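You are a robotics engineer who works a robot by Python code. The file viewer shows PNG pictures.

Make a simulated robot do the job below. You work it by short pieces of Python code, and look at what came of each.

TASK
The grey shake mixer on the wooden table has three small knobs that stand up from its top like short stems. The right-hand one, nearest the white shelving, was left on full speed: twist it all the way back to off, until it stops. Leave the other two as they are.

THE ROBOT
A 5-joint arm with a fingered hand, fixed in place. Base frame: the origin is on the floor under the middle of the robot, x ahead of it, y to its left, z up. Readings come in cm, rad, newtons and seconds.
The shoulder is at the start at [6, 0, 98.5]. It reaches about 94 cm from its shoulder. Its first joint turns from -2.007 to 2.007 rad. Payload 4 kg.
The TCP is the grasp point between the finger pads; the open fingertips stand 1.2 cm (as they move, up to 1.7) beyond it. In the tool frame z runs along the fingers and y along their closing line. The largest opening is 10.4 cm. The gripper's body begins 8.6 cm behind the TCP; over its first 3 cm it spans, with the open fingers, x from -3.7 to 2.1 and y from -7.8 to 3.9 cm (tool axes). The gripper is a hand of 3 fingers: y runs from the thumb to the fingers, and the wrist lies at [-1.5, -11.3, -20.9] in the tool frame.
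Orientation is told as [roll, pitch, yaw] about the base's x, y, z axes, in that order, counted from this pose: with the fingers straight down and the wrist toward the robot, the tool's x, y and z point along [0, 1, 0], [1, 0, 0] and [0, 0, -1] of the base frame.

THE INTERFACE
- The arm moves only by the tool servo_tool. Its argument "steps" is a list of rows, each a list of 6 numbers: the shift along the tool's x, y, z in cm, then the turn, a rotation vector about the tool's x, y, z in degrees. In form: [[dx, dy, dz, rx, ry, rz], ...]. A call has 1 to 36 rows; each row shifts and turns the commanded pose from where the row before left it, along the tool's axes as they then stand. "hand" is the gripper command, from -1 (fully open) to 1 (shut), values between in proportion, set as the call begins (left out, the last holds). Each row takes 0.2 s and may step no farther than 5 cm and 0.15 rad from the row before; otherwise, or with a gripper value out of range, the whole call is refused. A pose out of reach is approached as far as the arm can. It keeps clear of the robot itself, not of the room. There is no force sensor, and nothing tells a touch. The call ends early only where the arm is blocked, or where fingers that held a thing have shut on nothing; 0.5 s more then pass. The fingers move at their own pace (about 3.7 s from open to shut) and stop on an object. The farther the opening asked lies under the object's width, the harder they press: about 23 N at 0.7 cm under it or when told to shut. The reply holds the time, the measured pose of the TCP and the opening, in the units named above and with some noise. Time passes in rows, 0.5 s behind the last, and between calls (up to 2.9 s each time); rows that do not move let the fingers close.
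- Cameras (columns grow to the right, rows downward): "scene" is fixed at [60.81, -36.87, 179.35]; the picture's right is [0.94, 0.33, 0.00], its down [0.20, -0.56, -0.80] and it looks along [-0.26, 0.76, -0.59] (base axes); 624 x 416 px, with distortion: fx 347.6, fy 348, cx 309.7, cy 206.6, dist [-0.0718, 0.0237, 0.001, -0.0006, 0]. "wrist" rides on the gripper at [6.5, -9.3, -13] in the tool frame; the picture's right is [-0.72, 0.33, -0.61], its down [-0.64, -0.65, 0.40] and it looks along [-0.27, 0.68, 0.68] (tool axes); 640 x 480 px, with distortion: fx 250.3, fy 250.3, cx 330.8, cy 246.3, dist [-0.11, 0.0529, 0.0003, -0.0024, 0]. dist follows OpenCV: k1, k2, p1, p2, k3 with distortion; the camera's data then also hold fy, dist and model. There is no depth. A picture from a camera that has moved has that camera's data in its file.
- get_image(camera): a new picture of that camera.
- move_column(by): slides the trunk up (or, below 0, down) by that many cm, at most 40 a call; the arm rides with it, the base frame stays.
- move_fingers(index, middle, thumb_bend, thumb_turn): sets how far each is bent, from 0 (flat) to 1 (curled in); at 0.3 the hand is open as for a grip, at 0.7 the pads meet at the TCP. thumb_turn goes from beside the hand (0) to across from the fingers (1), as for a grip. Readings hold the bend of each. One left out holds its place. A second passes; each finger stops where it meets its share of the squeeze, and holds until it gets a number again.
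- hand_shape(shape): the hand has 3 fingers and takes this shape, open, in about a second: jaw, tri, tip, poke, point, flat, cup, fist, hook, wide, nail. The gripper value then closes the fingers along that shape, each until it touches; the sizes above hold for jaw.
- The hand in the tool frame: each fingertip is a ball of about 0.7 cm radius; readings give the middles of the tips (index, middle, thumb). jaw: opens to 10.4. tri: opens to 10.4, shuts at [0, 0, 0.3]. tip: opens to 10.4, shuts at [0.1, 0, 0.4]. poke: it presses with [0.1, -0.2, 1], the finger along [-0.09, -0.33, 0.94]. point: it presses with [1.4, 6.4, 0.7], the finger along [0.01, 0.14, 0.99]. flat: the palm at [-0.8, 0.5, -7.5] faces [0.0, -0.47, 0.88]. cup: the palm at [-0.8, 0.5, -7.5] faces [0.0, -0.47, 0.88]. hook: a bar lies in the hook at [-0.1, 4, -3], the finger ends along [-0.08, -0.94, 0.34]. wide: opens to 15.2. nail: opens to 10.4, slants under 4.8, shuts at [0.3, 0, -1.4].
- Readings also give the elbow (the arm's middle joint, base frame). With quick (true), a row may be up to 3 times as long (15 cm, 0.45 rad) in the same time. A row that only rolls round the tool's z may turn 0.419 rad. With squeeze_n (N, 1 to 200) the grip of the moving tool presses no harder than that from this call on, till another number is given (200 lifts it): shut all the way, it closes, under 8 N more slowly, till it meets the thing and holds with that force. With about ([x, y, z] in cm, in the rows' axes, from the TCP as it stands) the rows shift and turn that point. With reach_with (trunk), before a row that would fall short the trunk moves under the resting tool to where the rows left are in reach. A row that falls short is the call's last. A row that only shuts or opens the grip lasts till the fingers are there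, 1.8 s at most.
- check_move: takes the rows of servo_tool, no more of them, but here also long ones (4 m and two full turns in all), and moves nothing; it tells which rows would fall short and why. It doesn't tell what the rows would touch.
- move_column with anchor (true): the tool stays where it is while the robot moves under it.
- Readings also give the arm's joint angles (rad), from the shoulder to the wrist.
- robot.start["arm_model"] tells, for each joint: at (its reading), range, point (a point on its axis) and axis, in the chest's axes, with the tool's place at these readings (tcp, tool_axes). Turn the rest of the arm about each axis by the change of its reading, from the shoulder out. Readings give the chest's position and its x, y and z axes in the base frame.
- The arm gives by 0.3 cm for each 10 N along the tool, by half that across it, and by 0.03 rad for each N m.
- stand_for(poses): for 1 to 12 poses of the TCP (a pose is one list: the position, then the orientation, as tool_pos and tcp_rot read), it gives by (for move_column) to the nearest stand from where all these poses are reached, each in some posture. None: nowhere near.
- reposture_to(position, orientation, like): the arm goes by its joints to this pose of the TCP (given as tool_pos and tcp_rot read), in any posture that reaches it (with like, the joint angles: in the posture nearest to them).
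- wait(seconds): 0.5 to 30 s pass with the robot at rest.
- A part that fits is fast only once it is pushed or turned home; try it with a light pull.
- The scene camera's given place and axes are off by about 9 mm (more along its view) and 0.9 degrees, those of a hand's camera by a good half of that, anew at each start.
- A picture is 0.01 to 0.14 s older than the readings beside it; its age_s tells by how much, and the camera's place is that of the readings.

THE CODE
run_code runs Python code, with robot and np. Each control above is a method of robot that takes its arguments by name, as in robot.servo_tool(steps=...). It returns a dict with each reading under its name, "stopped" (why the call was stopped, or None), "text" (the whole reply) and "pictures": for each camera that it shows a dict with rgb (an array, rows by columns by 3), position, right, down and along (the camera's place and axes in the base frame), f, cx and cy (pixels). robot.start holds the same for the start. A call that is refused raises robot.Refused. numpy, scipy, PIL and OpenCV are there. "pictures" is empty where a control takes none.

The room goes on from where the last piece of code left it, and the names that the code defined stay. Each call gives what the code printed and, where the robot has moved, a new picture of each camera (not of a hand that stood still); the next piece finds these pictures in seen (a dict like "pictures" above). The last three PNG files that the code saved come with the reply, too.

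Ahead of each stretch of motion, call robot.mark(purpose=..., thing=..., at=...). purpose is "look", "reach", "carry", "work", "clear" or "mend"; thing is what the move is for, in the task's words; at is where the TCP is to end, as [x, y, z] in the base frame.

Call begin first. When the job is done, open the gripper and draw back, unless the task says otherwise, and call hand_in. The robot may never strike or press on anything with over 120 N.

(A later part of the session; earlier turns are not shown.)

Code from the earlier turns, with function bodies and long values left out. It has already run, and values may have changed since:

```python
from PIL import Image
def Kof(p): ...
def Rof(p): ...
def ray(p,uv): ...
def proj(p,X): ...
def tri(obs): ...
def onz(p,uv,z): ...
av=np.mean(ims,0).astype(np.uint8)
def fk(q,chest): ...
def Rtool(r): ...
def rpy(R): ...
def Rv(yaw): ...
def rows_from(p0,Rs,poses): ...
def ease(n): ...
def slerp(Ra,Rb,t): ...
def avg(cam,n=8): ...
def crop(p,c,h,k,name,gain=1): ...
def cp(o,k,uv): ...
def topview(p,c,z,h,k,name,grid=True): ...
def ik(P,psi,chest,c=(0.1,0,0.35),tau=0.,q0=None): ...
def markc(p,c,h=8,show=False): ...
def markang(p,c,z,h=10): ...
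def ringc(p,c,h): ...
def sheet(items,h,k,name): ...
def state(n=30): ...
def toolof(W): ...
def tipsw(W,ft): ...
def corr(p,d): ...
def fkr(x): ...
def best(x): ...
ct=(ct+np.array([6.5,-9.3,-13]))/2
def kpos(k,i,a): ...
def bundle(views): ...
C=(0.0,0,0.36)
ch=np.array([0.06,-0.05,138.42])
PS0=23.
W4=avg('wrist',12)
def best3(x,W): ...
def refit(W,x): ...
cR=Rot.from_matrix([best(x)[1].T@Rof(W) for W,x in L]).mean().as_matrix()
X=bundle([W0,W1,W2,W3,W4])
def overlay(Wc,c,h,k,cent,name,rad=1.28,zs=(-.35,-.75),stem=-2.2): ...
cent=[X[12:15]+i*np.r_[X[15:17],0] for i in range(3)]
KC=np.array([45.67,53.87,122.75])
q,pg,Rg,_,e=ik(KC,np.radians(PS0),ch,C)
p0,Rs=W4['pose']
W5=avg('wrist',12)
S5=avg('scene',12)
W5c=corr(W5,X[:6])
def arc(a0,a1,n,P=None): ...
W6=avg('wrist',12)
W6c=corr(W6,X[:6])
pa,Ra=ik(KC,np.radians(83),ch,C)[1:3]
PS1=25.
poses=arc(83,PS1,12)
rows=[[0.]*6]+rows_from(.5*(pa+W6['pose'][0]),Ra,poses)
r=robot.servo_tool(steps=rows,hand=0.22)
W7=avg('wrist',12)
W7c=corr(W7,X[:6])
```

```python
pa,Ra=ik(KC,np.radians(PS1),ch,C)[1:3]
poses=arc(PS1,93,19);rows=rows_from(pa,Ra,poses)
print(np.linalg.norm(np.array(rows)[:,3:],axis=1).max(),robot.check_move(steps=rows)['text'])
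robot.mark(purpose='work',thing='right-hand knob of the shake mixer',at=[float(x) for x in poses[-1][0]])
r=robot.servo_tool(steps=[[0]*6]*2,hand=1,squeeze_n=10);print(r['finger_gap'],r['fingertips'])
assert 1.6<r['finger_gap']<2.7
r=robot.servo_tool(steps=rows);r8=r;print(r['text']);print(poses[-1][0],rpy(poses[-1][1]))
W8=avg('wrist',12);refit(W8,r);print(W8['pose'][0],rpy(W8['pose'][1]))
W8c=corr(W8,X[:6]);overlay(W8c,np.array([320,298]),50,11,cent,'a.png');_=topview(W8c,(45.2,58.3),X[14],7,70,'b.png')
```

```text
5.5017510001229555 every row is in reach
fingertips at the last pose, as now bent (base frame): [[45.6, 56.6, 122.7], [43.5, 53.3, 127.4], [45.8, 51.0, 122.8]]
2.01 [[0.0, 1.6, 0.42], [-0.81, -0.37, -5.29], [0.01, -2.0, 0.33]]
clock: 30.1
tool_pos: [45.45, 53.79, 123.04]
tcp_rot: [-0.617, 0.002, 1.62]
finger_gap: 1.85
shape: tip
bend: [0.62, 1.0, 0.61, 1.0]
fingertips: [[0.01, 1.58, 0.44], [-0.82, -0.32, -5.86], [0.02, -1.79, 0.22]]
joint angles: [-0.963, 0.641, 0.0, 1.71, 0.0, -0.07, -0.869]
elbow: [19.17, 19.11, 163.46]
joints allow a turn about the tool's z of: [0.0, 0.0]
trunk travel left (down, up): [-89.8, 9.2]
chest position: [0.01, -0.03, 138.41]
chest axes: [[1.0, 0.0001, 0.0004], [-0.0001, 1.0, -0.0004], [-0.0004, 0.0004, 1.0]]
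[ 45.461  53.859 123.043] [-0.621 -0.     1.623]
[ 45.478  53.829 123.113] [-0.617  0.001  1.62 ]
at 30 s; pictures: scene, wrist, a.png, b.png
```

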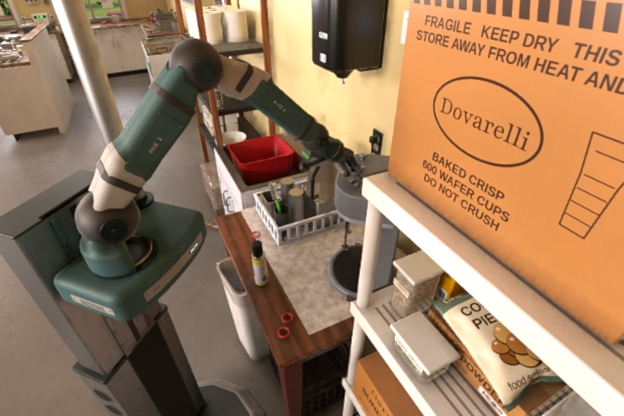

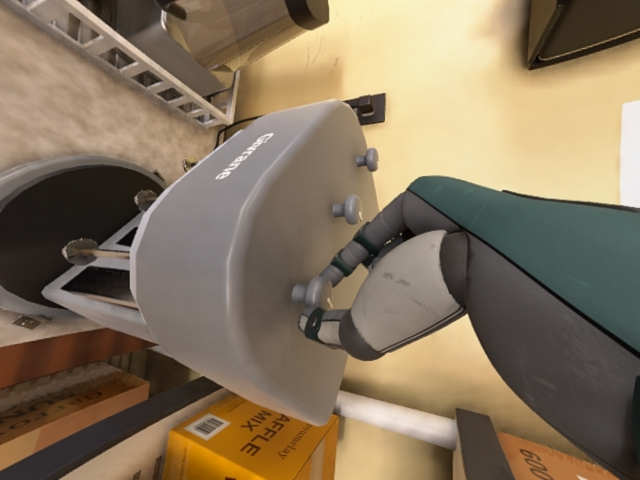

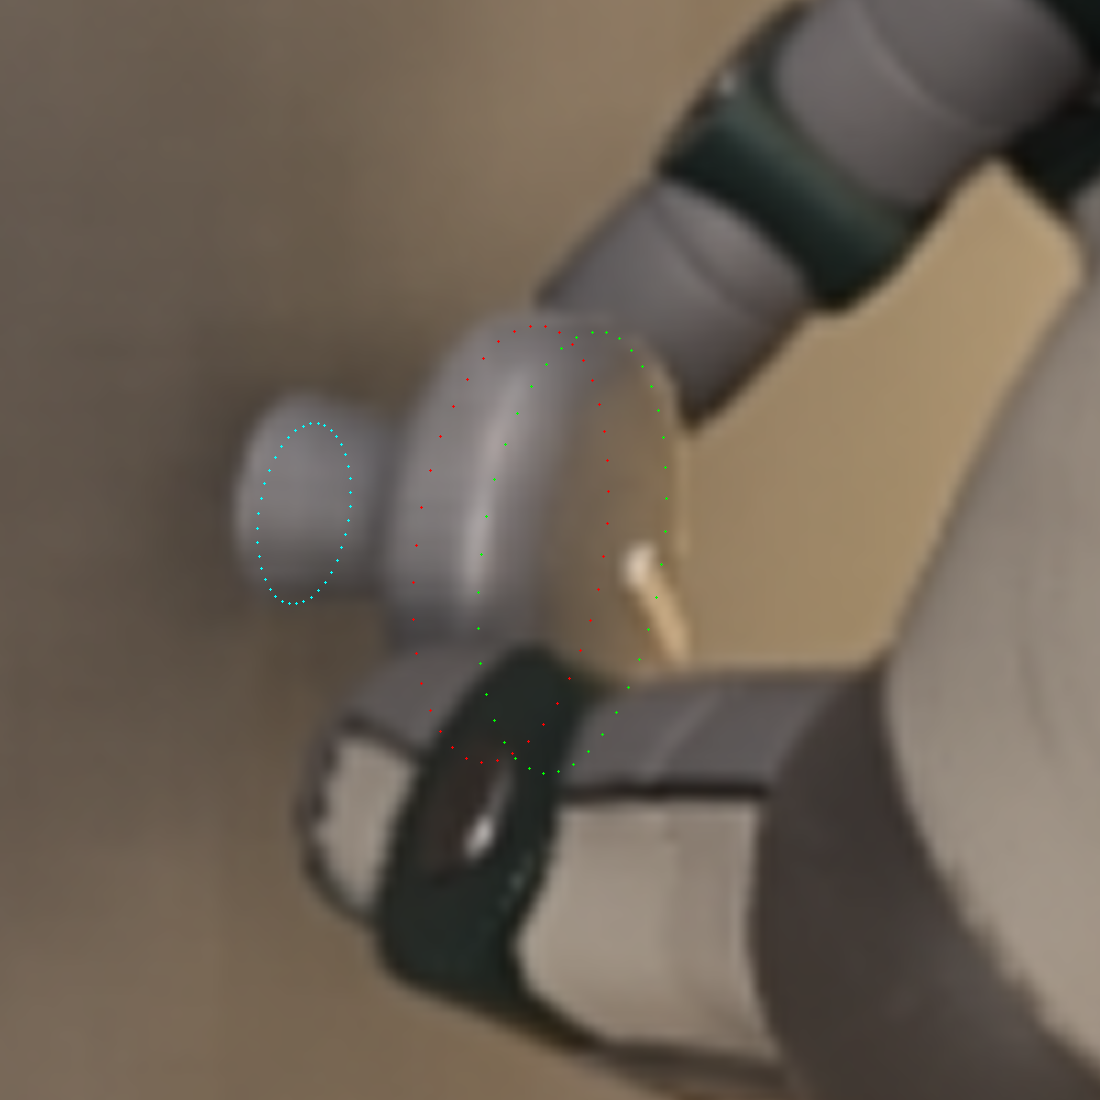

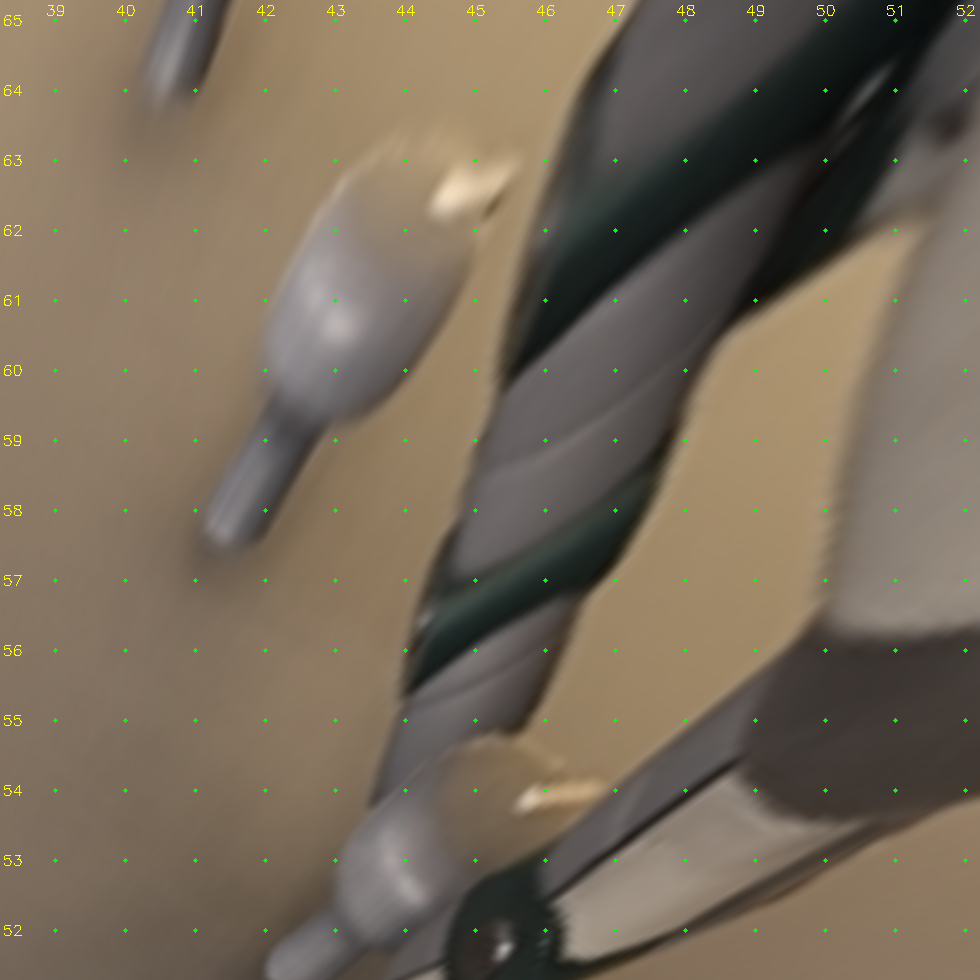

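```python
pa,Ra=ik(KC,np.radians(93),ch,C)[1:3]
P1=KC+[0,0,9];P2=KC+[-7,-12,10]
poses=[ik((1-t)**2*KC+2*t*(1-t)*P1+t*t*P2,np.radians(93+(40-93)*t),ch,C)[1:3] for t in ease(15)]
rows=[[0.]*6]+rows_from(pa,Ra,poses)
pe,Re=poses[-1];Wp=dict(W8);Wp['position']=pe+Re@ct;Wp['right'],Wp['down'],Wp['along']=(Re@cR).T
uv=proj(corr(Wp,X[:6]),cent);print(uv,np.linalg.norm(np.array(rows)[:,3:],axis=1).max())
c=robot.check_move(steps=rows);print(c['text'])
assert 'every row' in c['text'] and (uv[0][0]<315 or uv[0][1]<195)
robot.mark(purpose='clear',thing='right-hand knob of the shake mixer',at=[float(x) for x in pe])
r=robot.servo_tool(steps=rows,hand=-0.3);r9=r;print(r['text'])
W9=avg('wrist',16);S9=avg('scene',12);refit(W9,r);W9c=corr(W9,X[:6])
_=topview(W9c,(44.6,62.7),X[14],12,48,'a.png');crop(S9,(358,170),25,20,'b.png',1.3)
for i in range(3): print(markang(W9c,proj(W9c,kpos(X[12:17],i,7))[0],X[14],8))
```

```text
[[289.82  218.307]
 [259.371 163.516]
 [233.557 116.928]] 6.598567526025116
every row is in reach
fingertips at the last pose, as now bent (base frame): [[39.9, 42.9, 132.6], [39.5, 40.4, 138.9], [37.4, 40.6, 132.9]]
clock: 34.6
tool_pos: [38.59, 41.75, 133.01]
tcp_rot: [0.126, 0.001, 0.7]
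finger_gap: 6.79
shape: tip
bend: [0.44, 0.93, 0.43, 1.0]
fingertips: [[-0.03, 4.16, 0.45], [-0.88, -0.37, -4.72], [-0.03, -4.22, 0.26]]
joint angles: [-0.866, 0.188, 0.0, 1.998, 0.0, 0.3, 0.208]
elbow: [12.48, 7.59, 170.79]
joints allow a turn about the tool's z of: [0.0, 0.0]
trunk travel left (down, up): [-89.8, 9.2]
chest position: [0.06, -0.05, 138.41]
chest axes: [[1.0, 0.0, 0.0], [0.0, 1.0, -0.0002], [0.0, 0.0002, 1.0]]
b.png origin 333 145 scale 20
(array([294.168, 216.679]), array([46.328, 53.999]), 5.9, array([0.298, 0.988]))
(array([263.964, 162.494]), array([45.201, 62.914]), 8.2, array([0.308, 1.058]))
(array([238.727, 116.576]), array([44.129, 71.796]), 12.9, array([0.407, 1.053]))
at 35 s; pictures: scene, wrist, a.png, b.png
```

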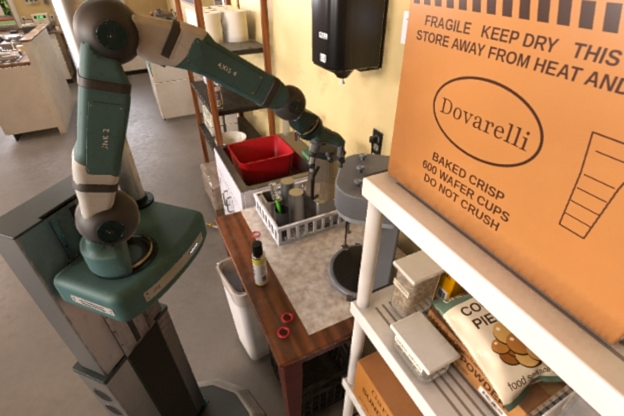

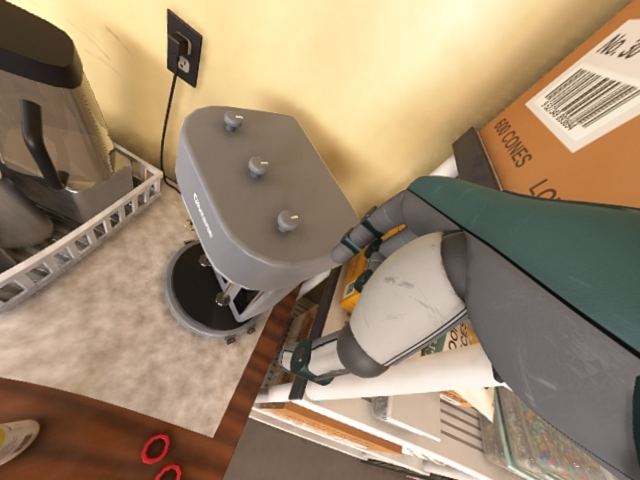

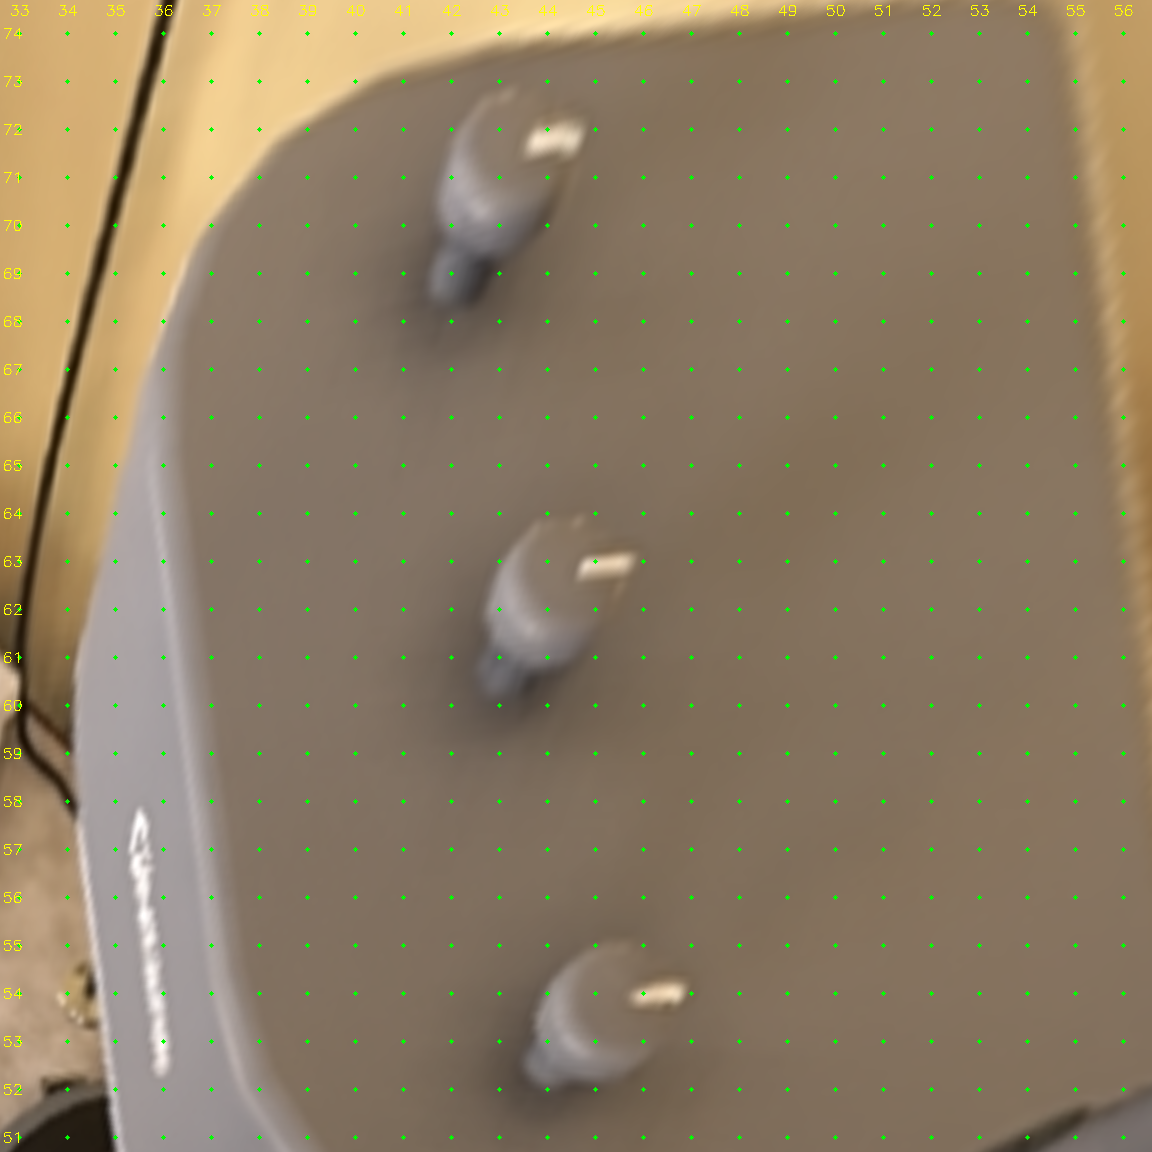

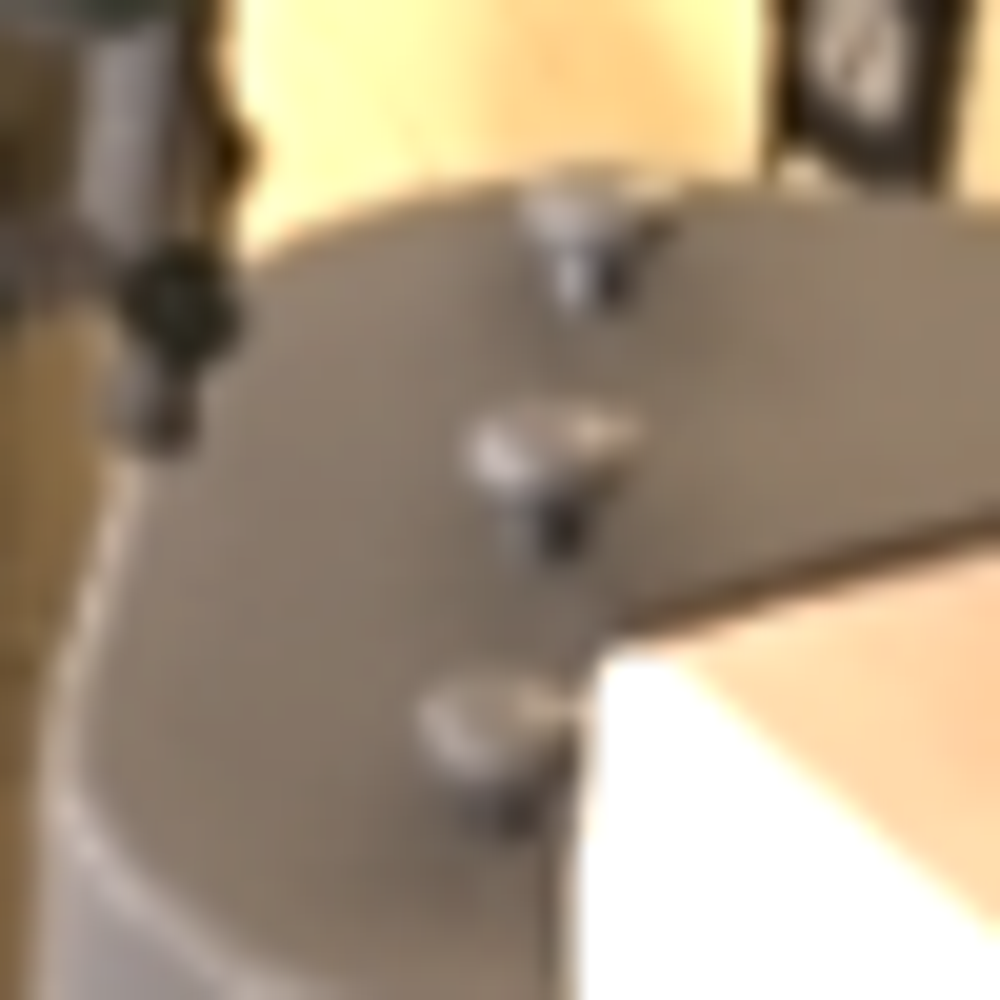

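```python
a=av.astype(float);b=S9['rgb'].astype(float);b*=np.median(a/(b+1e-3))
d=np.clip(np.abs(a-b)*4,0,255).astype('u1')
Image.fromarray(np.hstack([av[100:380,200:480],S9['rgb'][100:380,200:480],d[100:380,200:480]])).resize((1680,560),Image.BICUBIC).save('a.png')
```

```text
at 35 s; pictures: a.png
```

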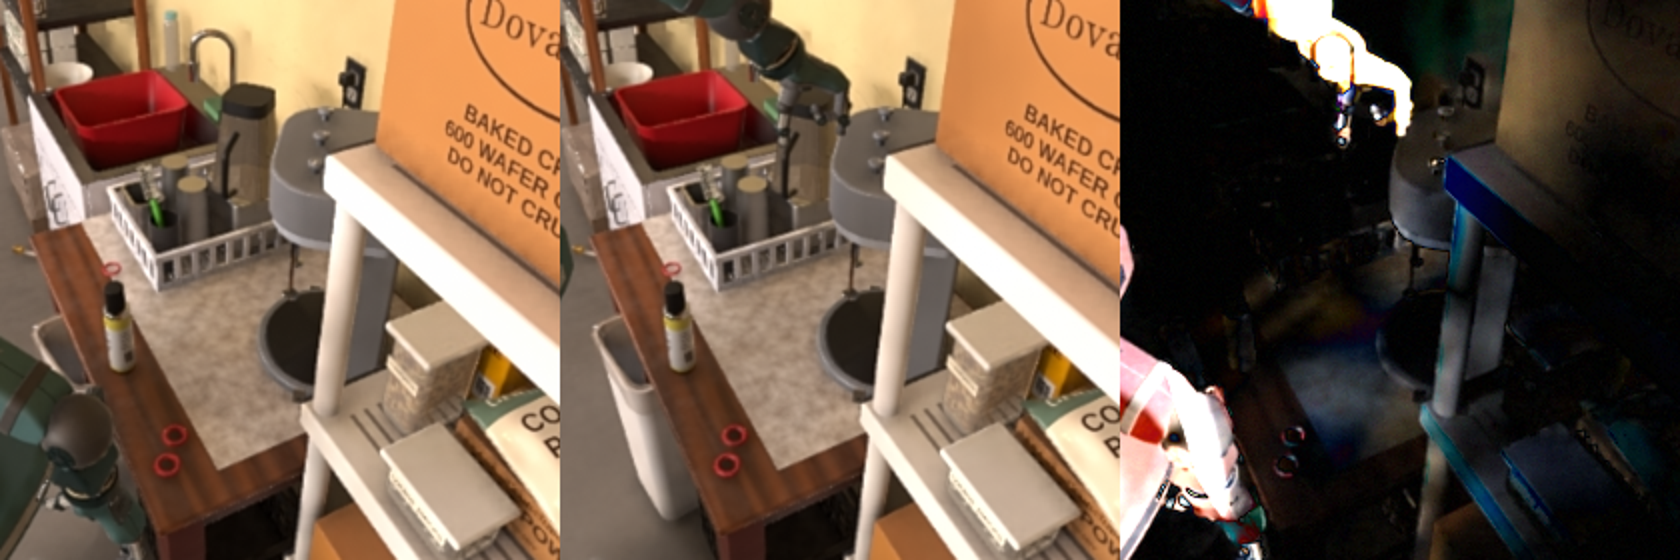

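Request:
hand_in()

```text
Handed in.
```

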